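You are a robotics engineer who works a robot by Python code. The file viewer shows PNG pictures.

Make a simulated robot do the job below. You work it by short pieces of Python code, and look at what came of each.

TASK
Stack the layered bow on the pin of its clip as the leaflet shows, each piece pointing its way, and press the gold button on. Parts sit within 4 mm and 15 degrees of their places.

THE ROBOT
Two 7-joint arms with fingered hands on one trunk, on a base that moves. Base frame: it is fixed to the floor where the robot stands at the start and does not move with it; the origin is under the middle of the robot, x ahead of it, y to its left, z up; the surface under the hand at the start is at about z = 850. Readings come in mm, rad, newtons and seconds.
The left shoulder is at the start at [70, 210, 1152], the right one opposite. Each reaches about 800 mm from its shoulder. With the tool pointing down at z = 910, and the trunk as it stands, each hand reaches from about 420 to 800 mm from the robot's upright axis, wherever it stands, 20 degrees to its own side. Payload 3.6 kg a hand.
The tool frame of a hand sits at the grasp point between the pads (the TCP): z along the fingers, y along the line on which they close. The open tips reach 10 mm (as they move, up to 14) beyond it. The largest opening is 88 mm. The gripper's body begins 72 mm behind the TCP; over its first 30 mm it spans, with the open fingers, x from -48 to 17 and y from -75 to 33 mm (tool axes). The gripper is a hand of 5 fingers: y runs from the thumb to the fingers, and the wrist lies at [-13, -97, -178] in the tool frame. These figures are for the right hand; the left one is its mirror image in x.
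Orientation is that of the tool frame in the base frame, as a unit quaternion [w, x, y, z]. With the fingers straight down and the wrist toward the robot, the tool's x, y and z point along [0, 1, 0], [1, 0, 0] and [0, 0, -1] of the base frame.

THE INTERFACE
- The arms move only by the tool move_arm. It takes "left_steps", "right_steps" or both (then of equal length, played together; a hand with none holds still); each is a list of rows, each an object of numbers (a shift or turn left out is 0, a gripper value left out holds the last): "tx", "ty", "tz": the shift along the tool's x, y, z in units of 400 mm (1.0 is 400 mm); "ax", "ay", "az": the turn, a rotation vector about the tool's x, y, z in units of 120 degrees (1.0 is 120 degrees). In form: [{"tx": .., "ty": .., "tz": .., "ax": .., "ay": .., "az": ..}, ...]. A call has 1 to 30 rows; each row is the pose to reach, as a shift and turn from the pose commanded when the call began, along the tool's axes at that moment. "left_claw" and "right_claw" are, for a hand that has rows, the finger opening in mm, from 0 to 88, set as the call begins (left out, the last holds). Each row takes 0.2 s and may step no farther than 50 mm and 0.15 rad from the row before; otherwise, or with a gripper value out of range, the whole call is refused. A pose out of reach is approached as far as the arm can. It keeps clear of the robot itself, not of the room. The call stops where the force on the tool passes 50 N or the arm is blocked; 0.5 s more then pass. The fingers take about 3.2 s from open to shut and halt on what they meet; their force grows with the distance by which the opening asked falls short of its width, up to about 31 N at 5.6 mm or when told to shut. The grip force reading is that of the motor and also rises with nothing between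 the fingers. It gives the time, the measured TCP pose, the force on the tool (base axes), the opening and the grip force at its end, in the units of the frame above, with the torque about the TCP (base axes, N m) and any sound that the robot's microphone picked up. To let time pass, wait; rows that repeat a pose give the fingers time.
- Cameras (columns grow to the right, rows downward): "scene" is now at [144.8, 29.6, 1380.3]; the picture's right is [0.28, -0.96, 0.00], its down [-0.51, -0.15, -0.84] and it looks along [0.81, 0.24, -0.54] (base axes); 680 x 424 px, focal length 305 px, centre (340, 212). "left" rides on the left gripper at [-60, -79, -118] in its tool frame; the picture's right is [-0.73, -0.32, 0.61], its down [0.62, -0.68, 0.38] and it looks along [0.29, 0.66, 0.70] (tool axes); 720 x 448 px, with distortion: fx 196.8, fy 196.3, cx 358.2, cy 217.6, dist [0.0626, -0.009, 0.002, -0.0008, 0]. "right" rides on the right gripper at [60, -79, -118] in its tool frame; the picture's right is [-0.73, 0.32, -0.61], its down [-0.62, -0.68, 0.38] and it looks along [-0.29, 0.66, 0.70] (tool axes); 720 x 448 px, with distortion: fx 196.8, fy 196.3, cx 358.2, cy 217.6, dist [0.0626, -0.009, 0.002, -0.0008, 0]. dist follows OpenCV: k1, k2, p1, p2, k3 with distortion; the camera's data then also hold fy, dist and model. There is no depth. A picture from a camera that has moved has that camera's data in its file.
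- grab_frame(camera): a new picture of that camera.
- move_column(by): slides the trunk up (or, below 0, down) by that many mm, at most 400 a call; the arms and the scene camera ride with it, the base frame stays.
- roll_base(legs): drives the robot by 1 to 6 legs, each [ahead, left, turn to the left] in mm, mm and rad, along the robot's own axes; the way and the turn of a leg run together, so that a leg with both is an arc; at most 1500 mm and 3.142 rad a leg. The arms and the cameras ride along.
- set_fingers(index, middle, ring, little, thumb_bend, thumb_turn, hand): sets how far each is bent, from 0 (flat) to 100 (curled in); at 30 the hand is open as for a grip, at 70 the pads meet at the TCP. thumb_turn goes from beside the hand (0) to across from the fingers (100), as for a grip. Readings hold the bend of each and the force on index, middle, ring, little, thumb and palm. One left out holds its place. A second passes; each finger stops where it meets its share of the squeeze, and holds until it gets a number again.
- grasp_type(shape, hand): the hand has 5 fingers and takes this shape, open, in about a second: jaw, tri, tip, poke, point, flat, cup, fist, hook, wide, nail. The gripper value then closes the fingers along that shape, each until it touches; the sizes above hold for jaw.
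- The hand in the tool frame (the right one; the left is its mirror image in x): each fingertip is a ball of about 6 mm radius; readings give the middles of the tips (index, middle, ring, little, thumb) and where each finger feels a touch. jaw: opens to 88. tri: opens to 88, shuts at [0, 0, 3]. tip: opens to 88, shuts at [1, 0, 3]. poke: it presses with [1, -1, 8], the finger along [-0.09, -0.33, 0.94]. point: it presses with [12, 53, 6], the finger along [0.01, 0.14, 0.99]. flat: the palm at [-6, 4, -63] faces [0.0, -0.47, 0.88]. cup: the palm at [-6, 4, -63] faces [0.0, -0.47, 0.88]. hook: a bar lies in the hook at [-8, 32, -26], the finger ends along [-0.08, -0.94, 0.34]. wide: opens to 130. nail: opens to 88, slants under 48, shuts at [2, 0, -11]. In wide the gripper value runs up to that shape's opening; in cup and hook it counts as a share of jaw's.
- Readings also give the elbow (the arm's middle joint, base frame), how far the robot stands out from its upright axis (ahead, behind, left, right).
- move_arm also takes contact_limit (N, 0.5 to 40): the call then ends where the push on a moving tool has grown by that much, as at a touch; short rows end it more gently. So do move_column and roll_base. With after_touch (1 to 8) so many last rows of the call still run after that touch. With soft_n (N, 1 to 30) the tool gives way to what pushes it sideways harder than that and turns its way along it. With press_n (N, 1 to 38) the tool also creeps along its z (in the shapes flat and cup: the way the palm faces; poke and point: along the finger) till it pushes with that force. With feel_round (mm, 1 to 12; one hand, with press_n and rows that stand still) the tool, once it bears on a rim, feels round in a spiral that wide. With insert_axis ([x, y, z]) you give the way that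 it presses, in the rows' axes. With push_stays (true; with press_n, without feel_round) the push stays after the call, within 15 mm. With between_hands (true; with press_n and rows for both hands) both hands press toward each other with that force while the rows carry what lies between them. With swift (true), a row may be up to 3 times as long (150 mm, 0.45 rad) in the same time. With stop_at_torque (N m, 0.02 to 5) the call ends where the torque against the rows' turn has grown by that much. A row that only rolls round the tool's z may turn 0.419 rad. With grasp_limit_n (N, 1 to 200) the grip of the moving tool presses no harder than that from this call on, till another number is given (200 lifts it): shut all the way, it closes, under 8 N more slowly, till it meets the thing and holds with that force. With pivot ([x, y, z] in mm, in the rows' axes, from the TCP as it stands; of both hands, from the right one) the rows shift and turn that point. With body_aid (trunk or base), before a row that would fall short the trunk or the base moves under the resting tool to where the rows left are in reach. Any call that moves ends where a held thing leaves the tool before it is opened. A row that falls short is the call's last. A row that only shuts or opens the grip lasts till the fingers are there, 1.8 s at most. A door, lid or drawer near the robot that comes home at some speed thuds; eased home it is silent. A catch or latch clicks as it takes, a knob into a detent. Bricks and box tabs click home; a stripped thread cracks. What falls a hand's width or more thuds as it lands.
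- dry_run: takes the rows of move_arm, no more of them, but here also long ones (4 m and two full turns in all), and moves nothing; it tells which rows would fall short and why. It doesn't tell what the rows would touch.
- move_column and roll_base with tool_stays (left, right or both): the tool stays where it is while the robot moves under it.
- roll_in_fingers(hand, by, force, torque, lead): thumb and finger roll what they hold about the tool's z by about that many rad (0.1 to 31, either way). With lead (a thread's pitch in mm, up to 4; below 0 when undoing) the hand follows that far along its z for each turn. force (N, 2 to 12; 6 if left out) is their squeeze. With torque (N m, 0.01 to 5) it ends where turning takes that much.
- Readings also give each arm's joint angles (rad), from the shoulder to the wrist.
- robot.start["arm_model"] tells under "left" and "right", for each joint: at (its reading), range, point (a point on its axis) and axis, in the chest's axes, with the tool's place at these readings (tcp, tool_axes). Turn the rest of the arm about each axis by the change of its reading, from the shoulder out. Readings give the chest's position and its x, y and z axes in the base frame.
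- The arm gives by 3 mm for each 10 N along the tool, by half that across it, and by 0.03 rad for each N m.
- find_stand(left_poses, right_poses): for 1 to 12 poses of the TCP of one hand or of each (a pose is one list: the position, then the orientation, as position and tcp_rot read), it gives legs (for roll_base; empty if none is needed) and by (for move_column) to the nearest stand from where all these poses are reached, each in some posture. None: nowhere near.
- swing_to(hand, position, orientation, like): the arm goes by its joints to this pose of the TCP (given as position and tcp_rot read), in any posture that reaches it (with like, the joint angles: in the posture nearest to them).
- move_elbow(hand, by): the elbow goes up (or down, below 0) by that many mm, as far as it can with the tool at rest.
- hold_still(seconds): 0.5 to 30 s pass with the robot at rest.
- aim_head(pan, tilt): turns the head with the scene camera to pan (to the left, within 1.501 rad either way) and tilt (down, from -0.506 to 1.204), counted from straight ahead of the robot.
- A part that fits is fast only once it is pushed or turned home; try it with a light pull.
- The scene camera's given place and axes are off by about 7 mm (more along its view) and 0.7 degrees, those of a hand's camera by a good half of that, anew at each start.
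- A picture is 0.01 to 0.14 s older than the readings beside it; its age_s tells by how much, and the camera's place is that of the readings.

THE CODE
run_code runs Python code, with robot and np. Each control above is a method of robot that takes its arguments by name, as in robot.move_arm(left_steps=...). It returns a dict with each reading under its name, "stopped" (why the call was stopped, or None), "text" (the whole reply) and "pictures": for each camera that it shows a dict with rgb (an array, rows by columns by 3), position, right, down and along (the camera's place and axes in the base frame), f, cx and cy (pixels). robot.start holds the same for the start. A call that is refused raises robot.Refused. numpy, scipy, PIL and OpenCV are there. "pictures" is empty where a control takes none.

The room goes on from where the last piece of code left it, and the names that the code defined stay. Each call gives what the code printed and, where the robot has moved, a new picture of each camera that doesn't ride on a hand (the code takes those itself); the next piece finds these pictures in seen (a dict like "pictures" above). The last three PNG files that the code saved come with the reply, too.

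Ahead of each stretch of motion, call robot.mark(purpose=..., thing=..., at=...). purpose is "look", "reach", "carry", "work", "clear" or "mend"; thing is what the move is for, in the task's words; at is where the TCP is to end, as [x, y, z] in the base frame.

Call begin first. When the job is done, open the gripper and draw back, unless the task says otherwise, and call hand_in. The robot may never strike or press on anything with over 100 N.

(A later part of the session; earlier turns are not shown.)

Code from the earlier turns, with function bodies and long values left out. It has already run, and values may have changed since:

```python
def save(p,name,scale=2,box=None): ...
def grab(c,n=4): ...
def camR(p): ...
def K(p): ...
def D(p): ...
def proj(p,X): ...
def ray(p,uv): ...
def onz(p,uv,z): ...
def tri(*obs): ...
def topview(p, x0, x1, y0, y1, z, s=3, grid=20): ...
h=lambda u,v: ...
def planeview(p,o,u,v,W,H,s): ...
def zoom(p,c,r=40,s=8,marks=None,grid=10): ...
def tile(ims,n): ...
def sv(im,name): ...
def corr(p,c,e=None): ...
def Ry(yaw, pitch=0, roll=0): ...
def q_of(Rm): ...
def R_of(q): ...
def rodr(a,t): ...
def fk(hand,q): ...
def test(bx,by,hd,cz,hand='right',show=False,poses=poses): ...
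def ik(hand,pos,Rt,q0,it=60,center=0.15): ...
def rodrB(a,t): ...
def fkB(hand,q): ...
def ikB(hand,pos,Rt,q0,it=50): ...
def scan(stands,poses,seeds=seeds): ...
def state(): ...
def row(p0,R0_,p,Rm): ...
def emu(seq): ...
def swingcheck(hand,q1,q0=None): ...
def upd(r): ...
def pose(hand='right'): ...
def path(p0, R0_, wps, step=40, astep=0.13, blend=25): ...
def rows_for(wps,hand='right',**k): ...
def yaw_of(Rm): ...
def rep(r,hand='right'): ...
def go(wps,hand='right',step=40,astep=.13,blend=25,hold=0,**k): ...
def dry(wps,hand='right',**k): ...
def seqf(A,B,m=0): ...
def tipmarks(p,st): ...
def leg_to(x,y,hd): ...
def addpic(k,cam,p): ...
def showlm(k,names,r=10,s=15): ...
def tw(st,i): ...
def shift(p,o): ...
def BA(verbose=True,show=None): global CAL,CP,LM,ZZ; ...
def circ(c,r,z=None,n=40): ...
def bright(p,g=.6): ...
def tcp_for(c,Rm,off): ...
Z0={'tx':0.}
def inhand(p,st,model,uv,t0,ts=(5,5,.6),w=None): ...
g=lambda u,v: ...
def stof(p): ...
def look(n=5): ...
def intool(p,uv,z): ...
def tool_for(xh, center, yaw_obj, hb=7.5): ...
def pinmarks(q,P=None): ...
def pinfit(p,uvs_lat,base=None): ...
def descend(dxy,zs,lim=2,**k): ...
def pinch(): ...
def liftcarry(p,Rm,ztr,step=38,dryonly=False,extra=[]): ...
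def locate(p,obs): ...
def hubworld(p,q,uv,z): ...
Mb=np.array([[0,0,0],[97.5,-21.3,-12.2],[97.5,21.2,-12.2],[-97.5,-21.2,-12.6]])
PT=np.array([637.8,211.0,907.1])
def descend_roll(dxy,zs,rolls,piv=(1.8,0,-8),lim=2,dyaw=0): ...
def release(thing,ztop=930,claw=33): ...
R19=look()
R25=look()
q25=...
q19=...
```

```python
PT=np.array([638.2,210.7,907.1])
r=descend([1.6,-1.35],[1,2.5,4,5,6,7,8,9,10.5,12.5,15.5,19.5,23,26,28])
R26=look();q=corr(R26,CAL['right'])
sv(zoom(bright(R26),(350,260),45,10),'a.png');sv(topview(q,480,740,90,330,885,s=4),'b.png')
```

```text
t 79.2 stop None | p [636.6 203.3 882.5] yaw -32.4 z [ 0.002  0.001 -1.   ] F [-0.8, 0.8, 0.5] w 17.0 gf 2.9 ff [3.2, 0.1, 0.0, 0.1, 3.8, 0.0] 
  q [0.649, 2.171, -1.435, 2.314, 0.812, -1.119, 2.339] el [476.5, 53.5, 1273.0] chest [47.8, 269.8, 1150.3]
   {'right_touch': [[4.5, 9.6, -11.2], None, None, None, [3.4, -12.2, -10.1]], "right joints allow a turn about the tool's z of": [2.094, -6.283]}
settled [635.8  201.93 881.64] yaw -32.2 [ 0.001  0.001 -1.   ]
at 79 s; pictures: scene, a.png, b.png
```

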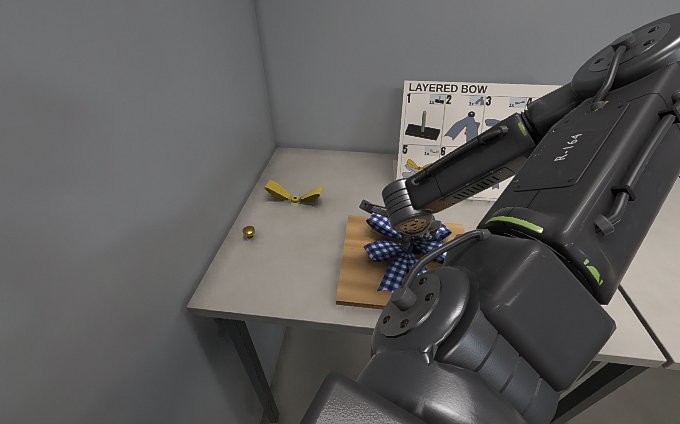

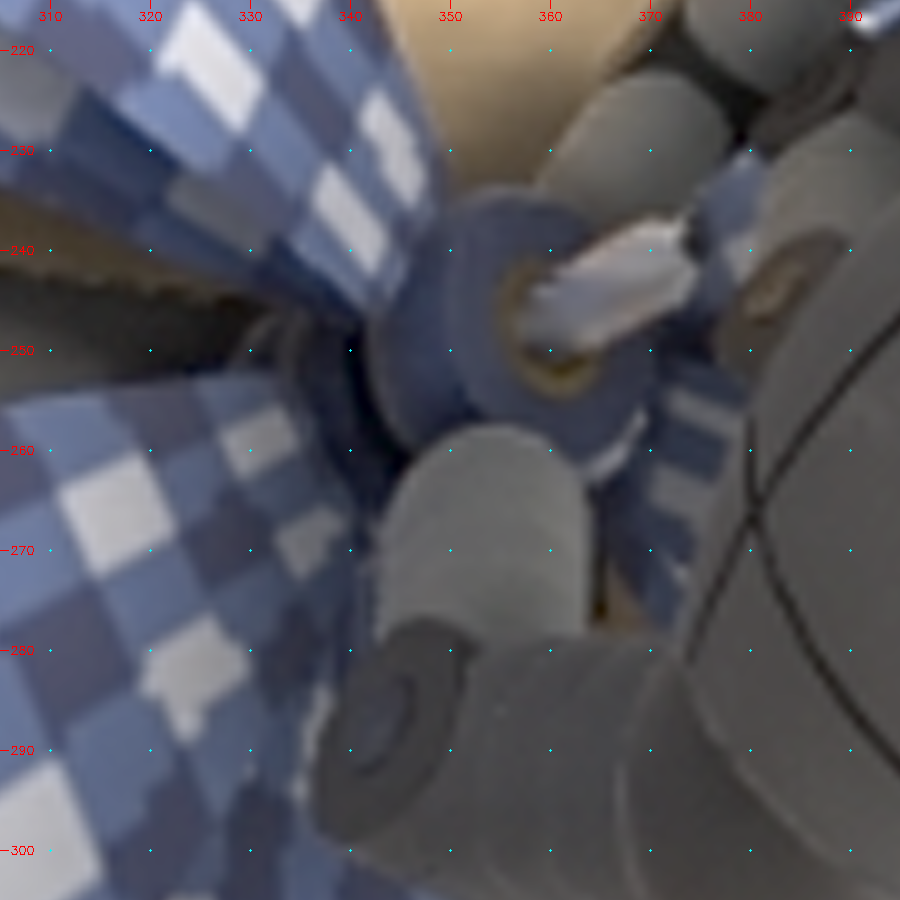

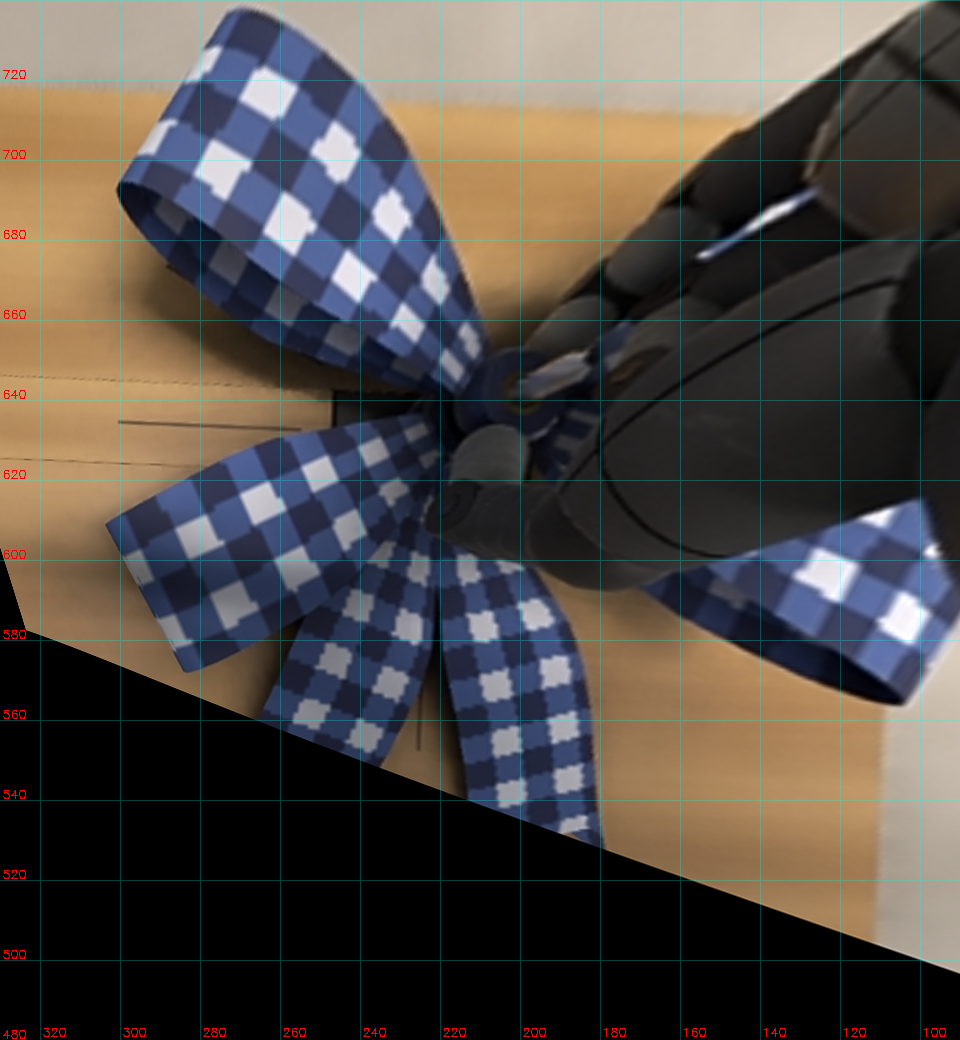

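```python
r=release('second blue loop piece',ztop=925)
R27=look();q=corr(R27,CAL['right'])
sv(topview(q,480,740,90,330,886,s=4),'b.png');sv(zoom(bright(R27),(335,262),30,14),'a.png')
addpic('R27','right',R27);sv(tile(showlm('R27',['g90i','g90o','g180o','bBL','bFR','pintop'],14,12),3),'c.png')
```

```text
every row is in reach
t 82.2 stop None | p [636.3 205.2 922.6] yaw -32.4 z [ 0.002  0.001 -1.   ] F [0.2, -0.4, 0.7] w 33.0 gf 0.1 ff [0.0, 0.0, 0.0, 0.0, 0.1, 0.0] 
  q [0.661, 2.281, -1.337, 2.354, 0.942, -1.127, 2.232] el [456.4, 48.4, 1300.2] chest [47.8, 269.6, 1150.3]
   {"right joints allow a turn about the tool's z of": [2.269, -6.283]}
settled [636.12 203.67 922.14] yaw -32.2 [ 0.001  0.002 -1.   ]
R27 g90i [266.3 269. ]
R27 g90o [174.  266.1]
R27 g180o [306.9 408.1]
R27 bBL [129.2 124.4]
R27 bFR [437.  432.9]
R27 pintop [337.  258.9]
at 82 s; pictures: scene, b.png, a.png, c.png
```

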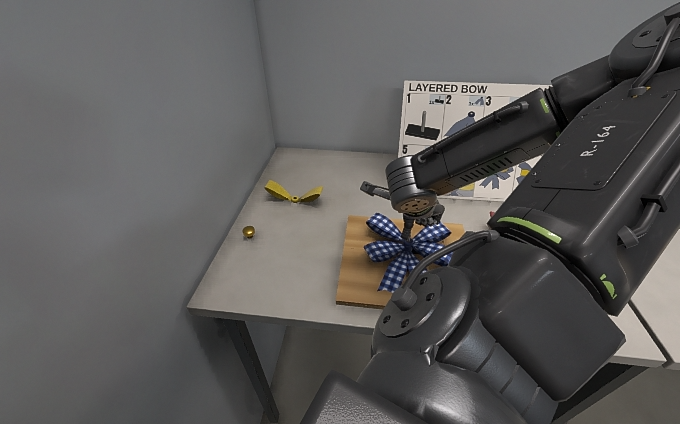

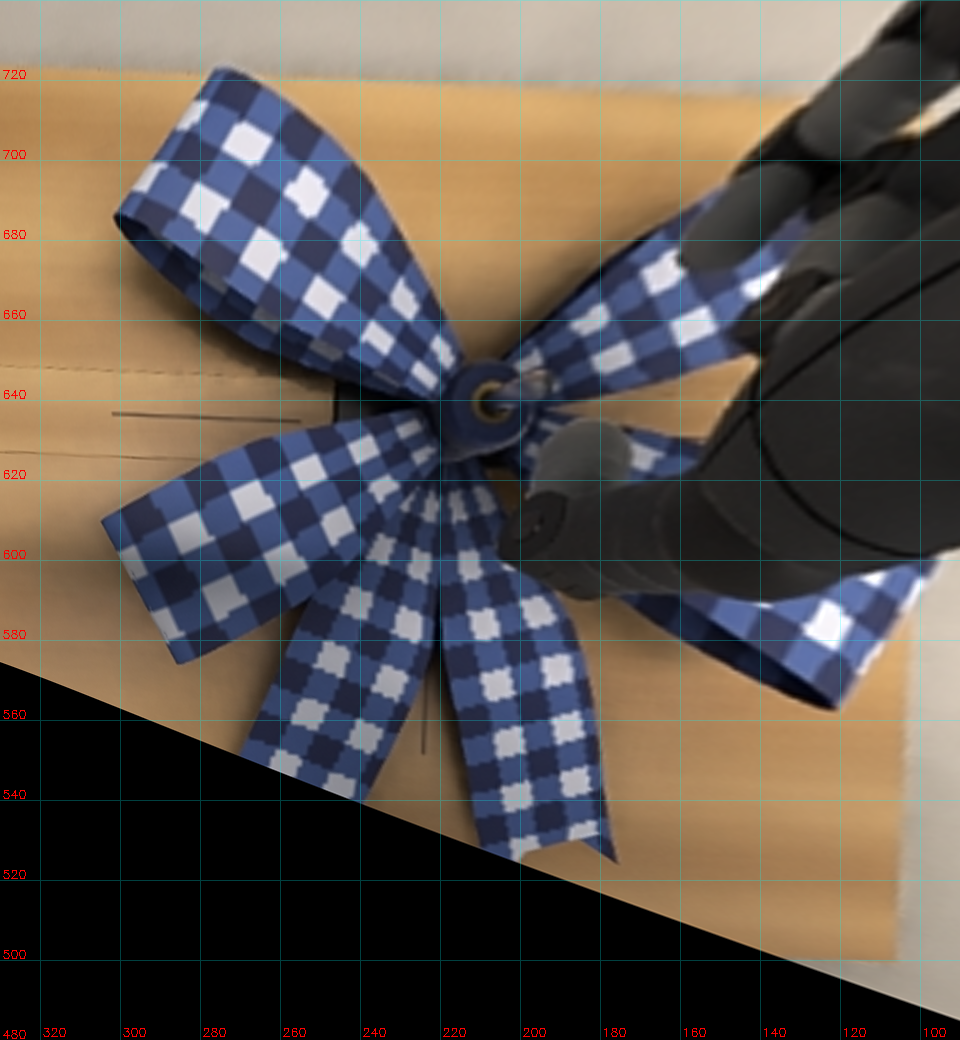

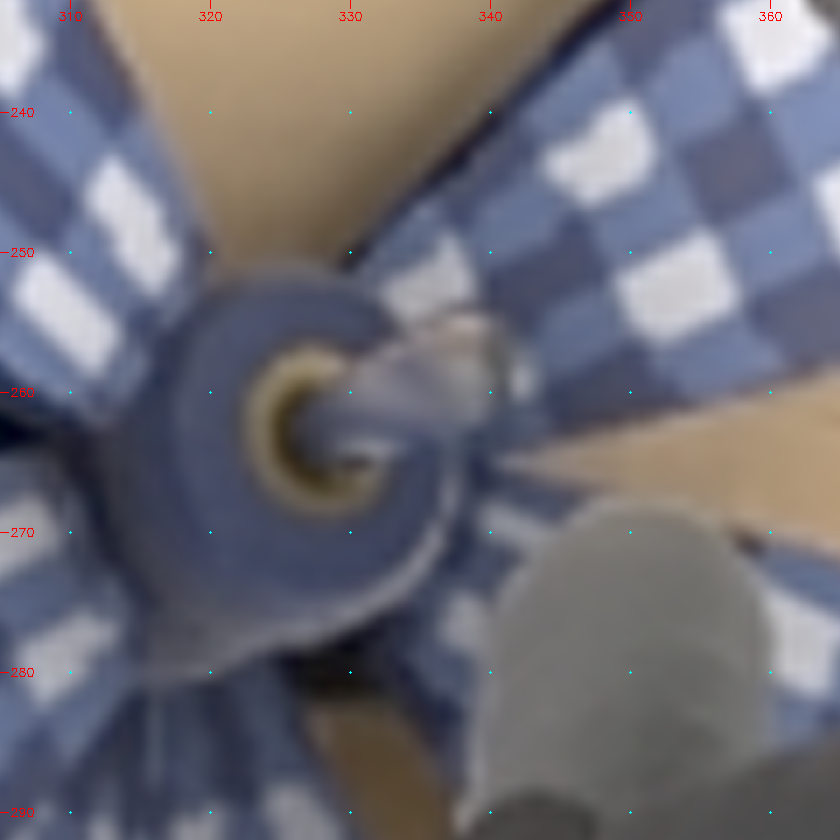

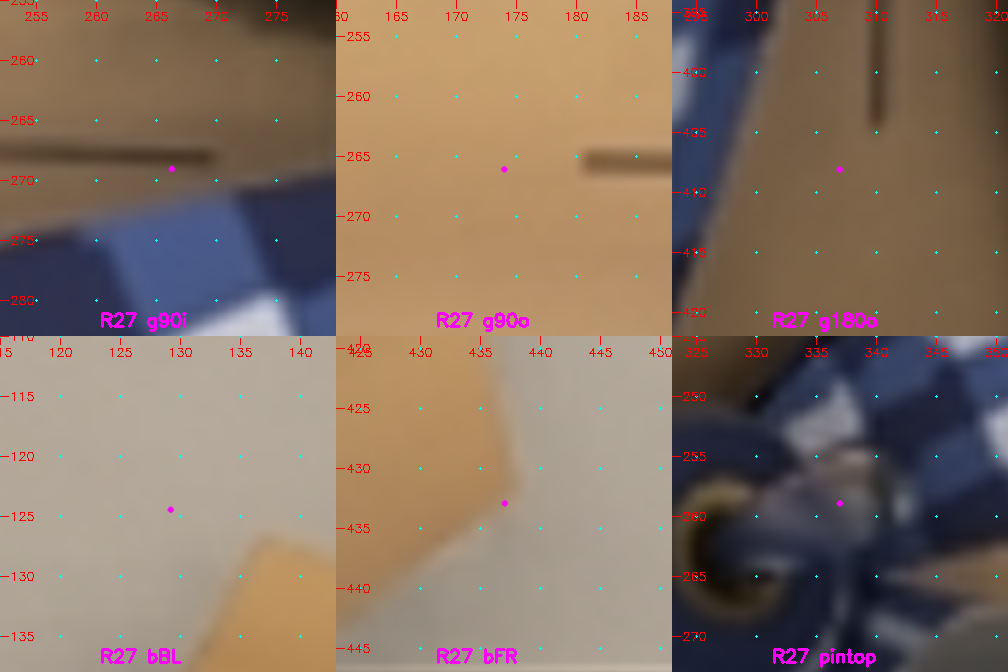

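```python
q27=locate(R27,dict(g90i=(270.0,268.2),g90o=(180.4,265.3),g180o=(310.1,404.6),bBL=(136.7,126.1),bFR=(438.2,432.3)))
print('eyelet',[onz(q27,(327.8,262.8),z).round(1) for z in (886,887,888)],'pin top',onz(q27,(339.8,257.9),907.1))
c=np.array([807.2,492.8,857.5]);Rm=Ry(-7,0,-4)
robot.mark(purpose='reach',thing='yellow loop piece',at=[float(c[0]),float(c[1]),845])
OFFY=np.array([2.2,0.3,-9.5])
p=tcp_for([c[0],c[1],885+9.5],Rm,OFFY)
P0,R0_=pose()
w=[(P0+[25,40,14],Ry(-28)),(p+[-10,-14,50],Rm),(p,Rm)]
dry(w+[(p-[0,0,42],Rm),(p+[-10,-10,45],Rm),([650,225,930],Ry(-3,0,-4)),([636,208,912],Ry(-3,0,-4)),([636,208,883],Ry(-3,0,-4))],step=49)
```

```text
cam shift [-0.55  1.91  0.96] [-0.05 -0.33 -0.02] res [[-0.1, 0.1], [0.1, -0.3], [-0.0, 0.3], [-0.2, 0.3], [0.1, -1.2]]
eyelet [array([639. , 209.4, 886. ]), array([638.7, 210. , 887. ]), array([638.5, 210.6, 888. ])] pin top [638.05056109 210.4687051  907.1       ]
20 every row is in reach
at 82 s; pictures: scene
```

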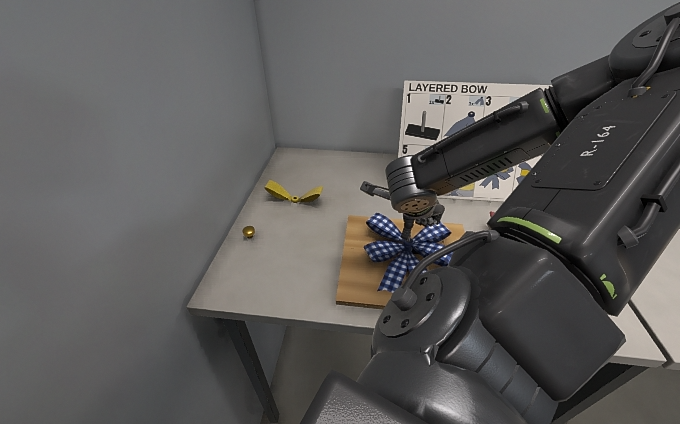

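```python
r=go(w,step=42,hold=1)
R28=look();q=corr(R28,CAL['right']);save(bright(R28,.8),'a.png')
sv(zoom(bright(R28,.8),(340,258),30,14,[(proj(q,circ(c,4.8)),(255,0,255))]),'b.png')
```

```text
t 85.5 stop None | p [808.1 490.  887.4] yaw -6.9 z [-0.007 -0.065 -0.998] F [-0.5, 0.3, -0.4] w 33.0 gf 0.0 ff [0.0, 0.0, 0.1, 0.0, 0.0, 0.1] 
  q [-1.042, 2.173, 0.311, 1.258, 1.391, -0.908, 1.637] el [563.1, 300.0, 1218.9] chest [49.0, 271.0, 1151.8]
   {"right joints allow a turn about the tool's z of": [0.349, -0.873]}
settled [809.06 490.29 886.75] yaw -6.9 [-0.008 -0.068 -0.998]
at 85 s; pictures: scene, a.png, b.png
```

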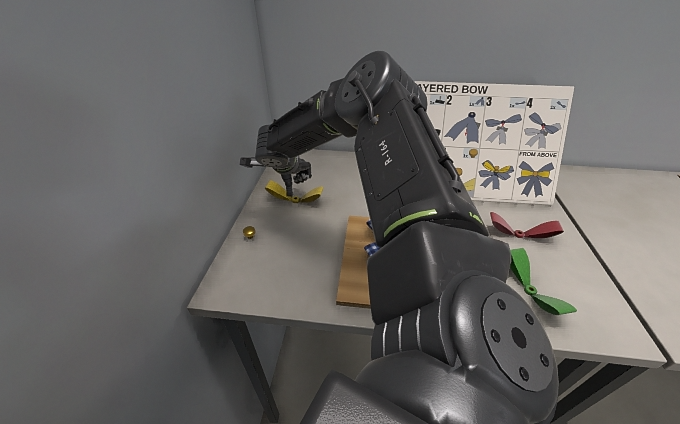

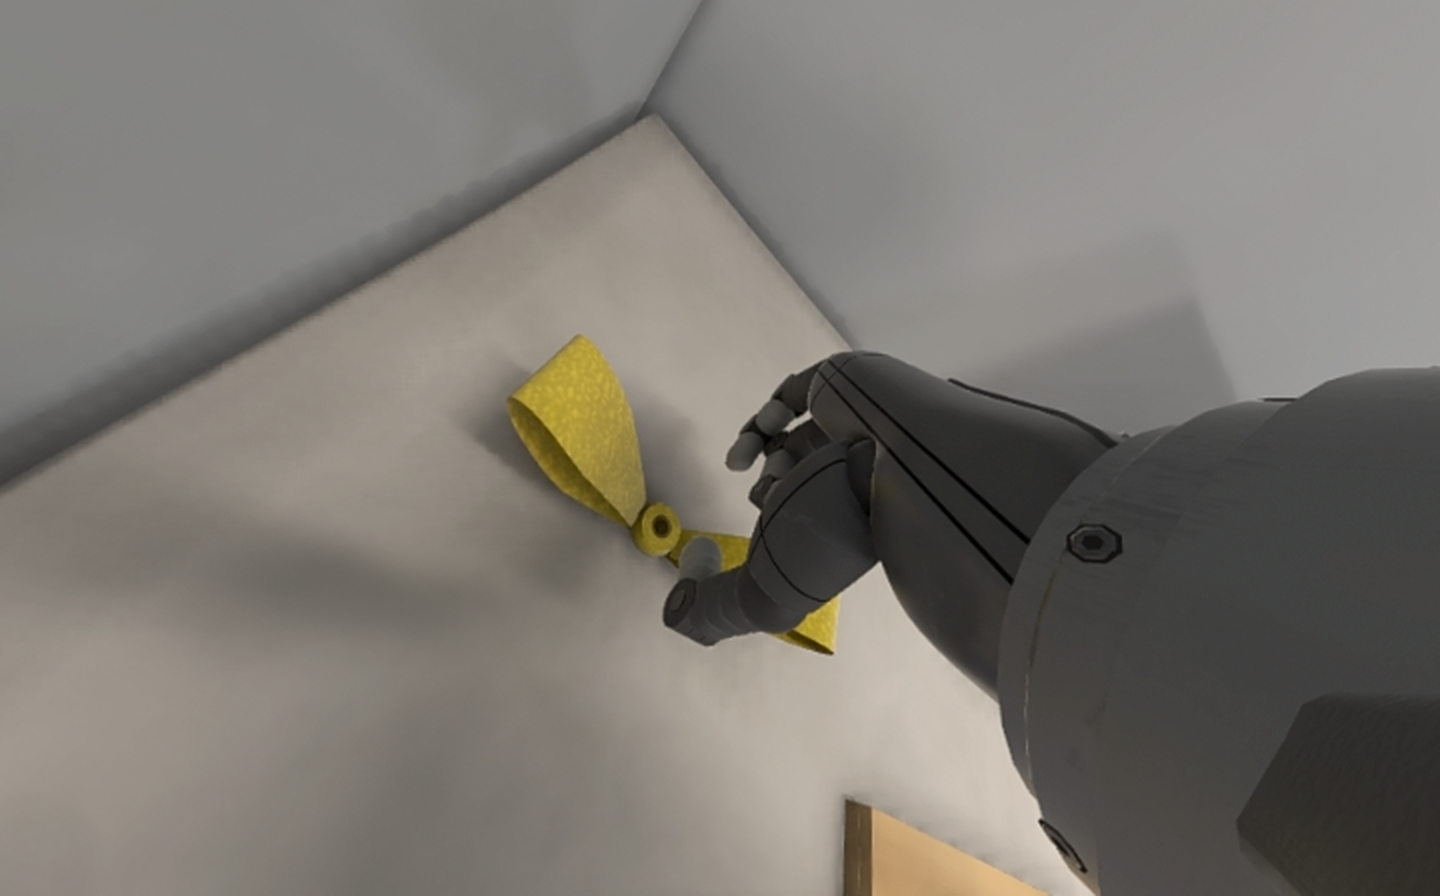

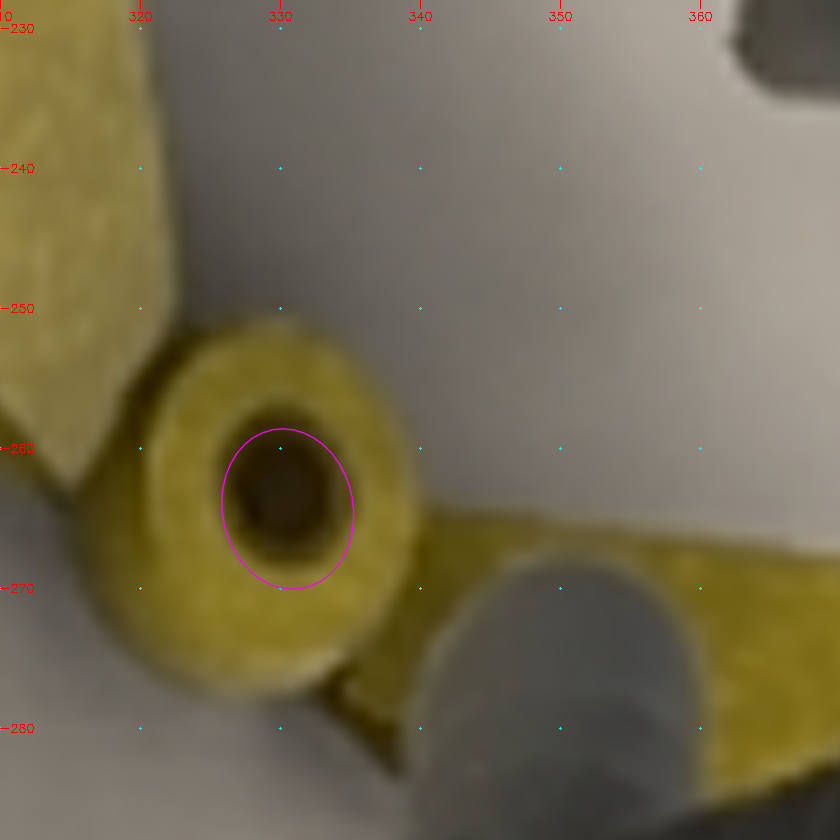

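```python
c=onz(q,(330.2,262.7),857.8);print(c)
p=tcp_for([c[0],c[1],849.5+9.5],Rm,OFFY)
Rp=Ry(-3,0,-4)
dry([(p-[0,0,6],Rm),(p+[-10,-10,85],Rm),([650,225,935],Rp),([636,208,912],Rp),([636,208,883],Rp)],step=49)
r=go([(p+[0,0,18],Rm),(p,Rm)],step=14,blend=5,hold=1)
R29=look();q=corr(R29,CAL['right']);S29=grab('scene')
sv(np.hstack([zoom(bright(R29,.8),(358,250),30,12,[(np.array([362.6,248.8]),(255,0,255))]),zoom(bright(S29),(295,188),36,10)]),'b.png');save(bright(R29,.8),'a.png')
```

```text
[808.07381107 493.83568149 857.8       ]
13 every row is in reach
t 87.0 stop None | p [805.4 489.8 849.6] yaw -6.9 z [-0.007 -0.065 -0.998] F [0.4, -0.3, -0.5] w 33.0 gf 0.0 ff [0.1, 0.1, 0.0, 0.0, 0.1, 0.0] 
  q [-1.159, 2.196, 0.326, 1.225, 1.374, -0.841, 1.703] el [565.2, 313.9, 1200.2] chest [49.0, 271.0, 1151.8]
   {"right joints allow a turn about the tool's z of": [0.0, -0.698]}
settled [805.2  489.3  848.76] yaw -6.9 [-0.009 -0.066 -0.998]
at 87 s; pictures: scene, b.png, a.png
```

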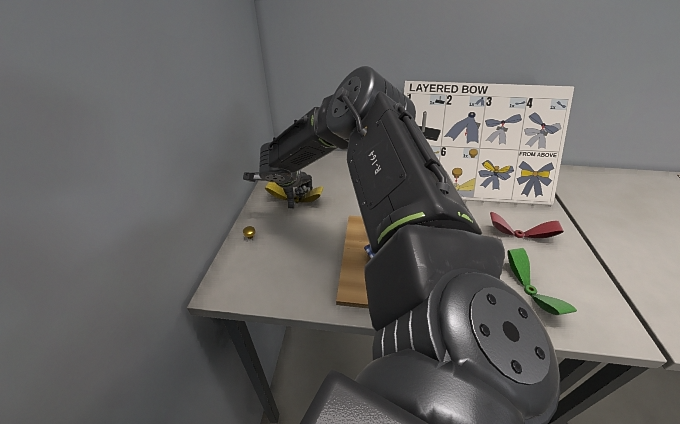

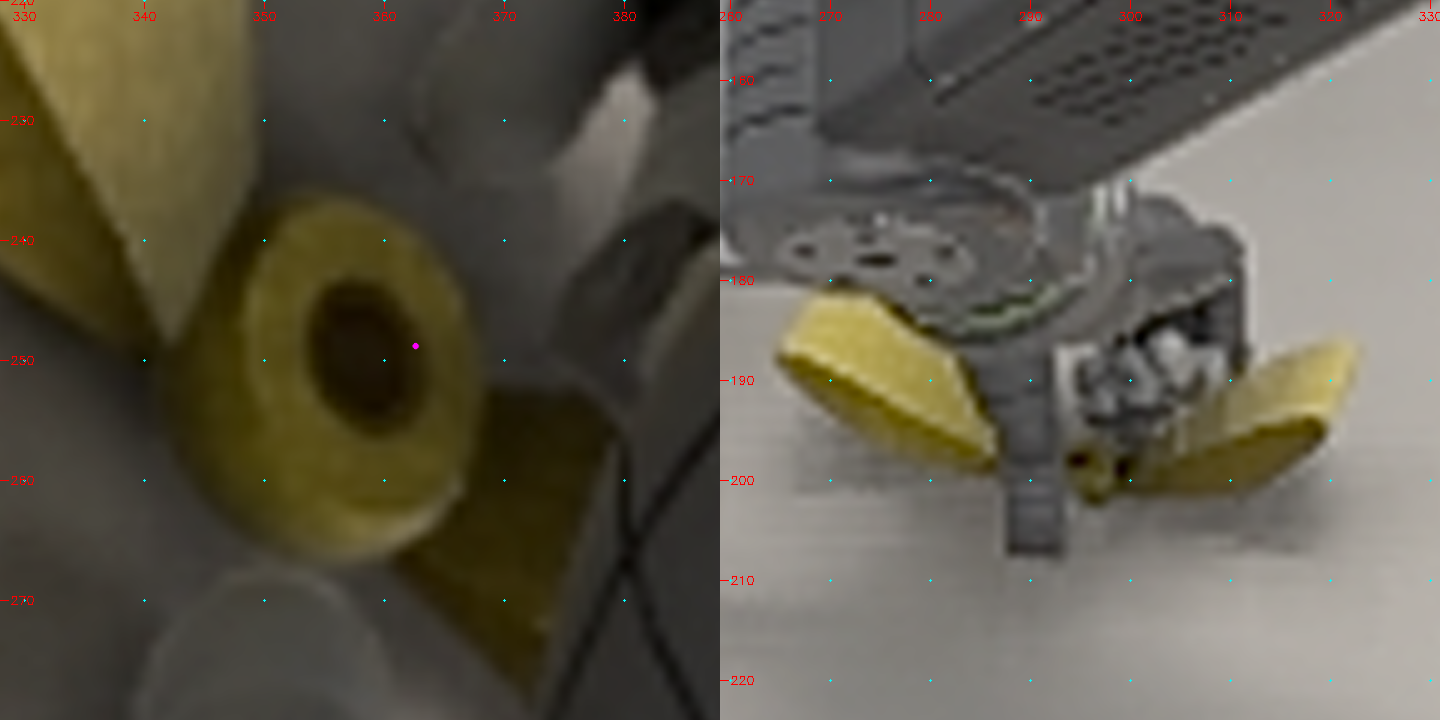

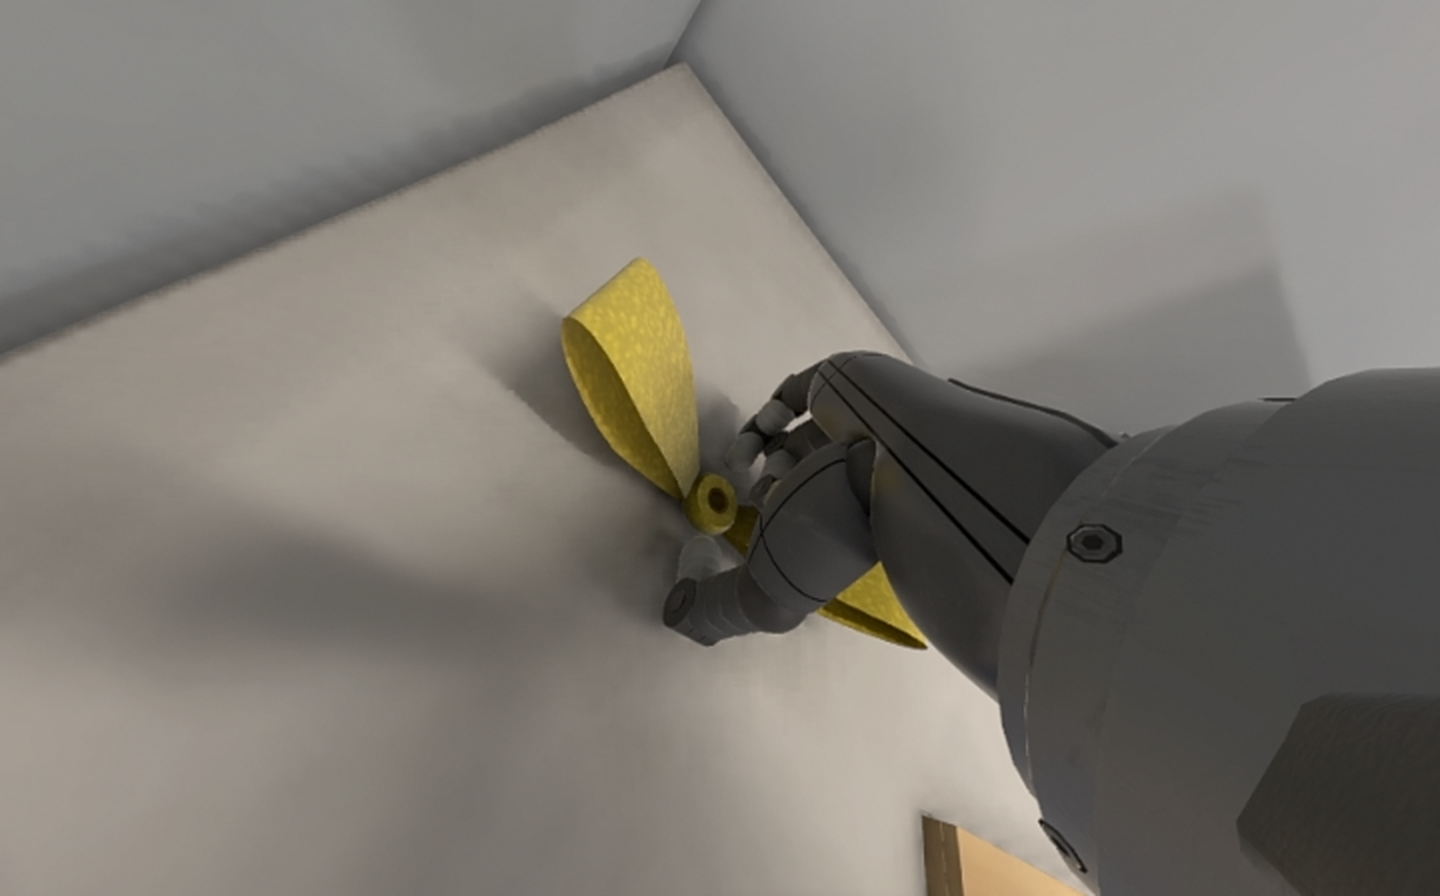

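```python
r=upd(robot.move_arm(right_steps=[{'tx':1.2/400,'ty':.3/400}]*4,press_n=3));rep(r)
R30=look(3);sv(zoom(bright(R30,.8),(358,250),25,14,[(np.array([362.6,248.8]),(255,0,255))]),'b.png')
```

```text
t 88.2 stop None | p [806.2 491.  847.1] yaw -7.1 z [-0.005 -0.066 -0.998] F [-0.2, 1.3, 1.3] w 32.8 gf 0.1 ff [1.0, 0.0, 0.0, 0.1, 0.1, 0.1] 
  q [-1.175, 2.204, 0.328, 1.215, 1.379, -0.831, 1.709] el [564.9, 314.3, 1197.7] chest [48.8, 271.0, 1151.8]
   {'left_mean force': [0.02, 0.0, 0.18], 'right_mean force': [-0.02, 0.23, 0.4], 'right_touch': [[4.2, 19.9, -3.9], None, None, None, None], "right joints allow a turn about the tool's z of": [0.0, -0.698]}
settled [805.26 490.76 846.28] yaw -6.8 [-0.007 -0.066 -0.998]
at 88 s; pictures: scene, b.png
```

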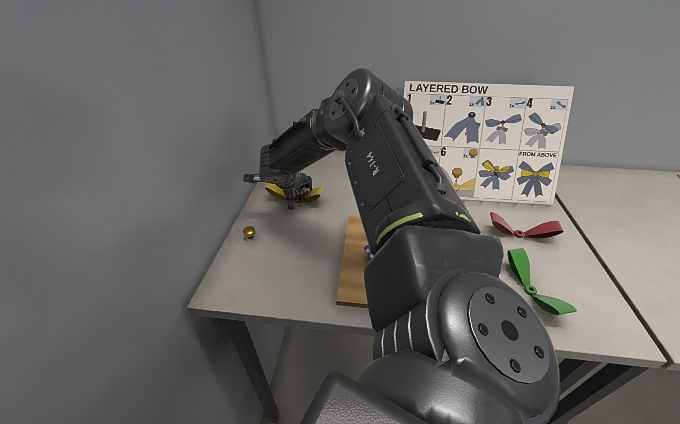

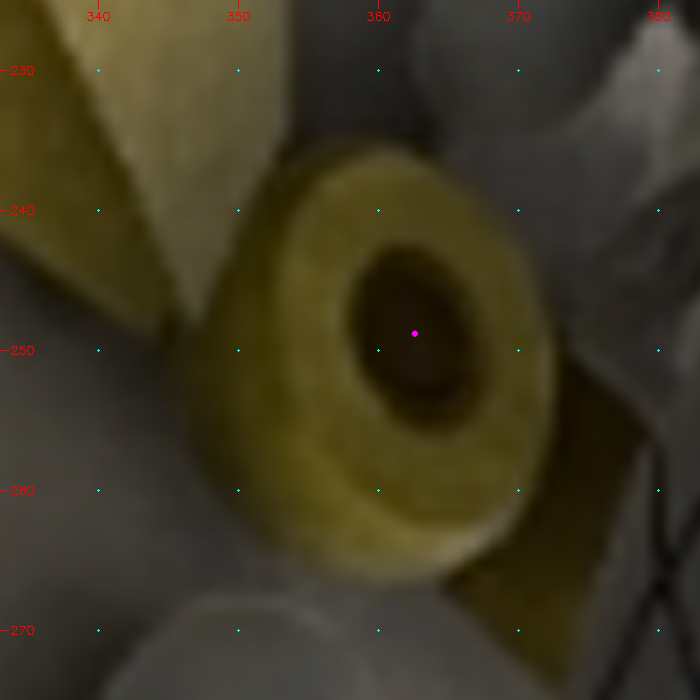

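```python
r=upd(robot.move_arm(right_steps=[Z0]*2,right_claw=0,grasp_limit_n=5,press_n=3));rep(r);print(r['right_fingertips'])
R31=look();sv(zoom(bright(R31,.8),(358,250),25,14,[(np.array([362.6,248.8]),(255,0,255))]),'b.png');save(bright(R31,.8),'a.png')
```

```text
t 90.4 stop None | p [806.  490.8 846.7] yaw -6.8 z [-0.005 -0.066 -0.998] F [0.9, 0.6, 1.7] w 17.0 gf 5.1 ff [7.7, 0.1, 0.0, 0.0, 5.4, 0.0] 
  q [-1.173, 2.21, 0.316, 1.216, 1.384, -0.824, 1.714] el [562.9, 318.8, 1204.7] chest [48.7, 271.0, 1151.8]
   {'left_mean force': [0.03, -0.15, -0.02], 'right_mean force': [0.88, 0.53, 2.94], 'right_touch': [[2.6, 10.1, -9.3], None, None, None, [2.0, -11.4, -10.8]], "right joints allow a turn about the tool's z of": [0.0, -0.698]}
[[1.4, 14.3, -11.1], [-6.4, -2.6, -47.8], [-20.8, -5.3, -53.4], [-29.8, -6.6, -57.9], [2.9, -16.4, -11.2]]
settled [805.02 490.62 845.88] yaw -6.8 [-0.006 -0.066 -0.998]
at 90 s; pictures: scene, b.png, a.png
```

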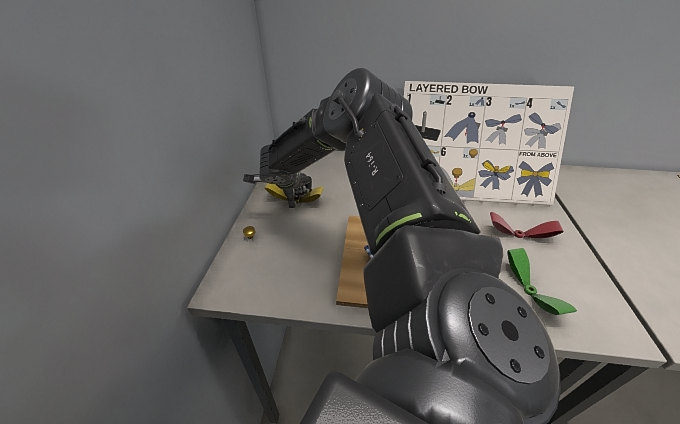

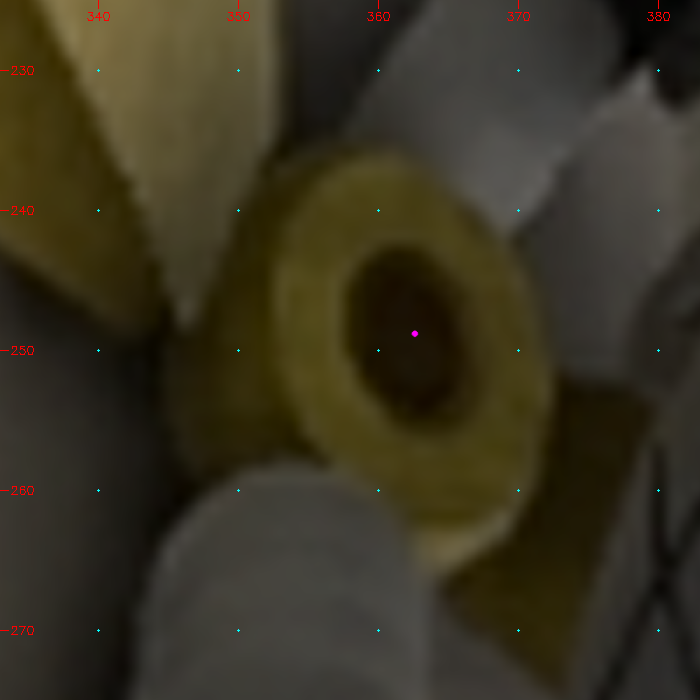

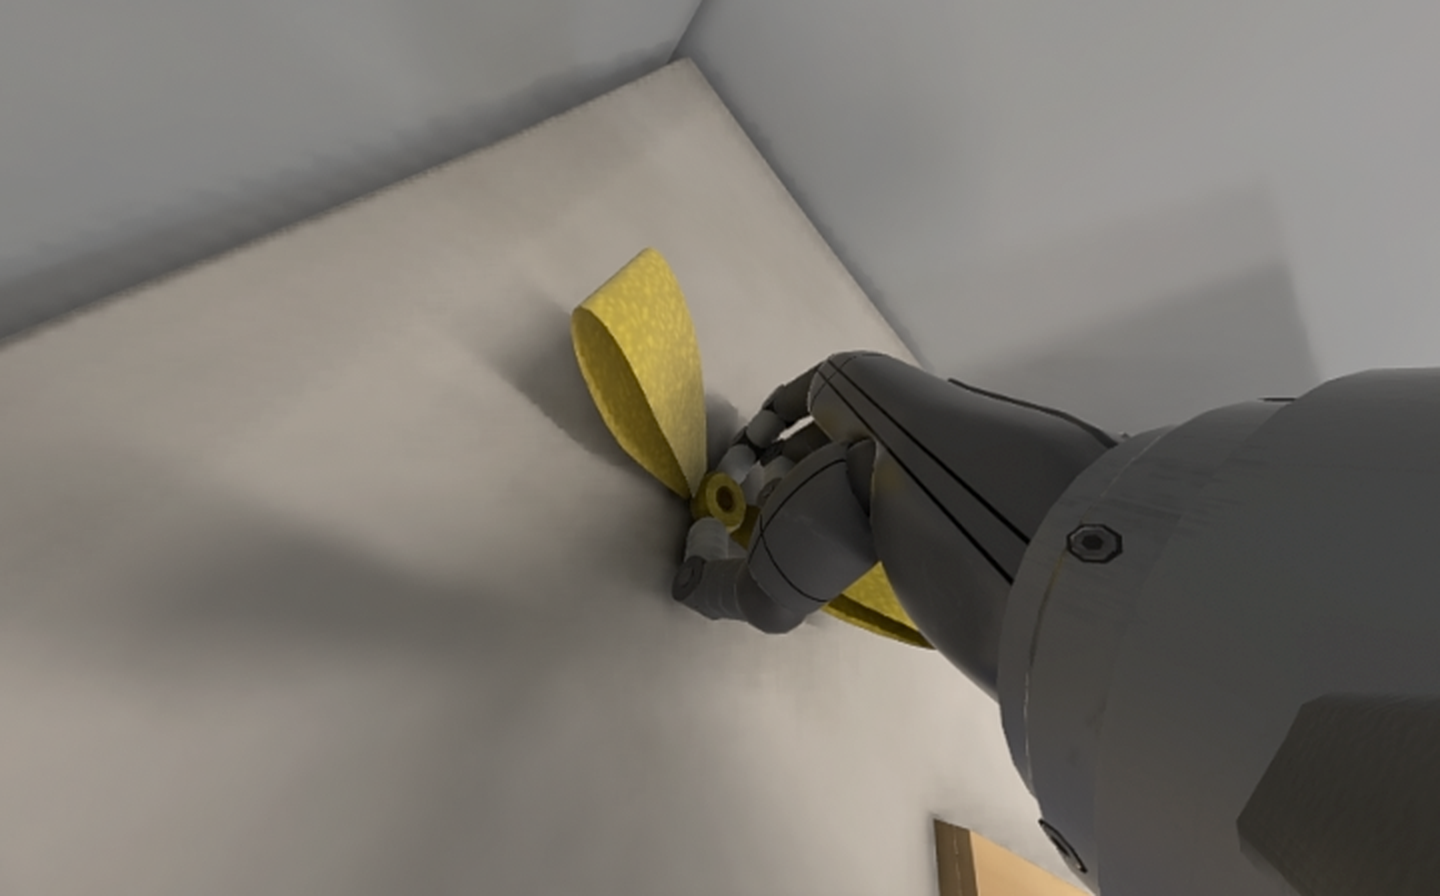

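```python
q31=corr(R31,CAL['right']);P0,R0_=pose()
hubY=P0+R0_@intool(R31,(362.4,249.2),-12.3)
Ro=Ry(-7);My=[np.zeros(3)]+[Ro.T@(onz(q31,uv,hubY[2]+41)-hubY) for uv in (h(578,308),h(650,248))];print(np.round(My,1))
xh=np.r_[intool(R31,(362.4,249.2),-11.8),0,np.radians(3.8),0];print(xh)
p,Rm=tool_for(xh,PT+[0,-2.,9],-2.6)
robot.mark(purpose='carry',thing='yellow loop piece',at=[float(p[0]),float(p[1]),884])
r=liftcarry(p,Rm,932,extra=[])
if r:
    R32=look();S32=grab('scene');q=corr(R32,CAL['right']);save(bright(R32,.8),'a.png')
    sv(np.hstack([zoom(bright(R32,.7),(347,257),30,14,pinmarks(q,PT)),zoom(bright(S32),(408,232),20,21)]),'b.png')
    addpic('R32','right',R32);sv(tile(showlm('R32',['g90i','g90o','g180o','g270i','g270o','bBL','bBR','lBL'],14,12),4),'c.png')
```

```text
[[  0.    0.    0. ]
 [ 72.9 -21.3 -41. ]
 [ 72.8  10.4 -41. ]]
[  3.28659007   0.42484524 -11.8          0.           0.06632251   0.        ]
17 every row is in reach
t 94.5 stop None | p [635.9 206.3 911.7] yaw -2.9 z [-0.006 -0.072 -0.997] F [-0.2, -0.7, 0.1] w 16.8 gf 5.1 ff [4.5, 0.0, 0.1, 0.0, 4.7, 0.1] 
  q [0.389, 2.374, -1.365, 2.365, 0.569, -0.689, 2.149] el [452.1, 87.0, 1341.6] chest [47.8, 270.1, 1152.1]
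   {'right_touch': [[1.4, 9.5, -9.9], None, None, None, [2.1, -12.3, -10.3]], "right joints allow a turn about the tool's z of": [2.618, -6.283]}
settled [636.33 205.45 911.62] yaw -2.8 [-0.006 -0.073 -0.997]
R32 g90i [281.2 237.1]
R32 g90o [219.4 192.2]
R32 g180o [239.5 404.1]
R32 g270i [346.9 286.4]
R32 g270o [382.4 313.8]
R32 bBL [253.9 100.1]
R32 bBR [416.6 260. ]
R32 lBL [363.3 148.4]
at 95 s; pictures: scene, a.png, b.png, c.png
```

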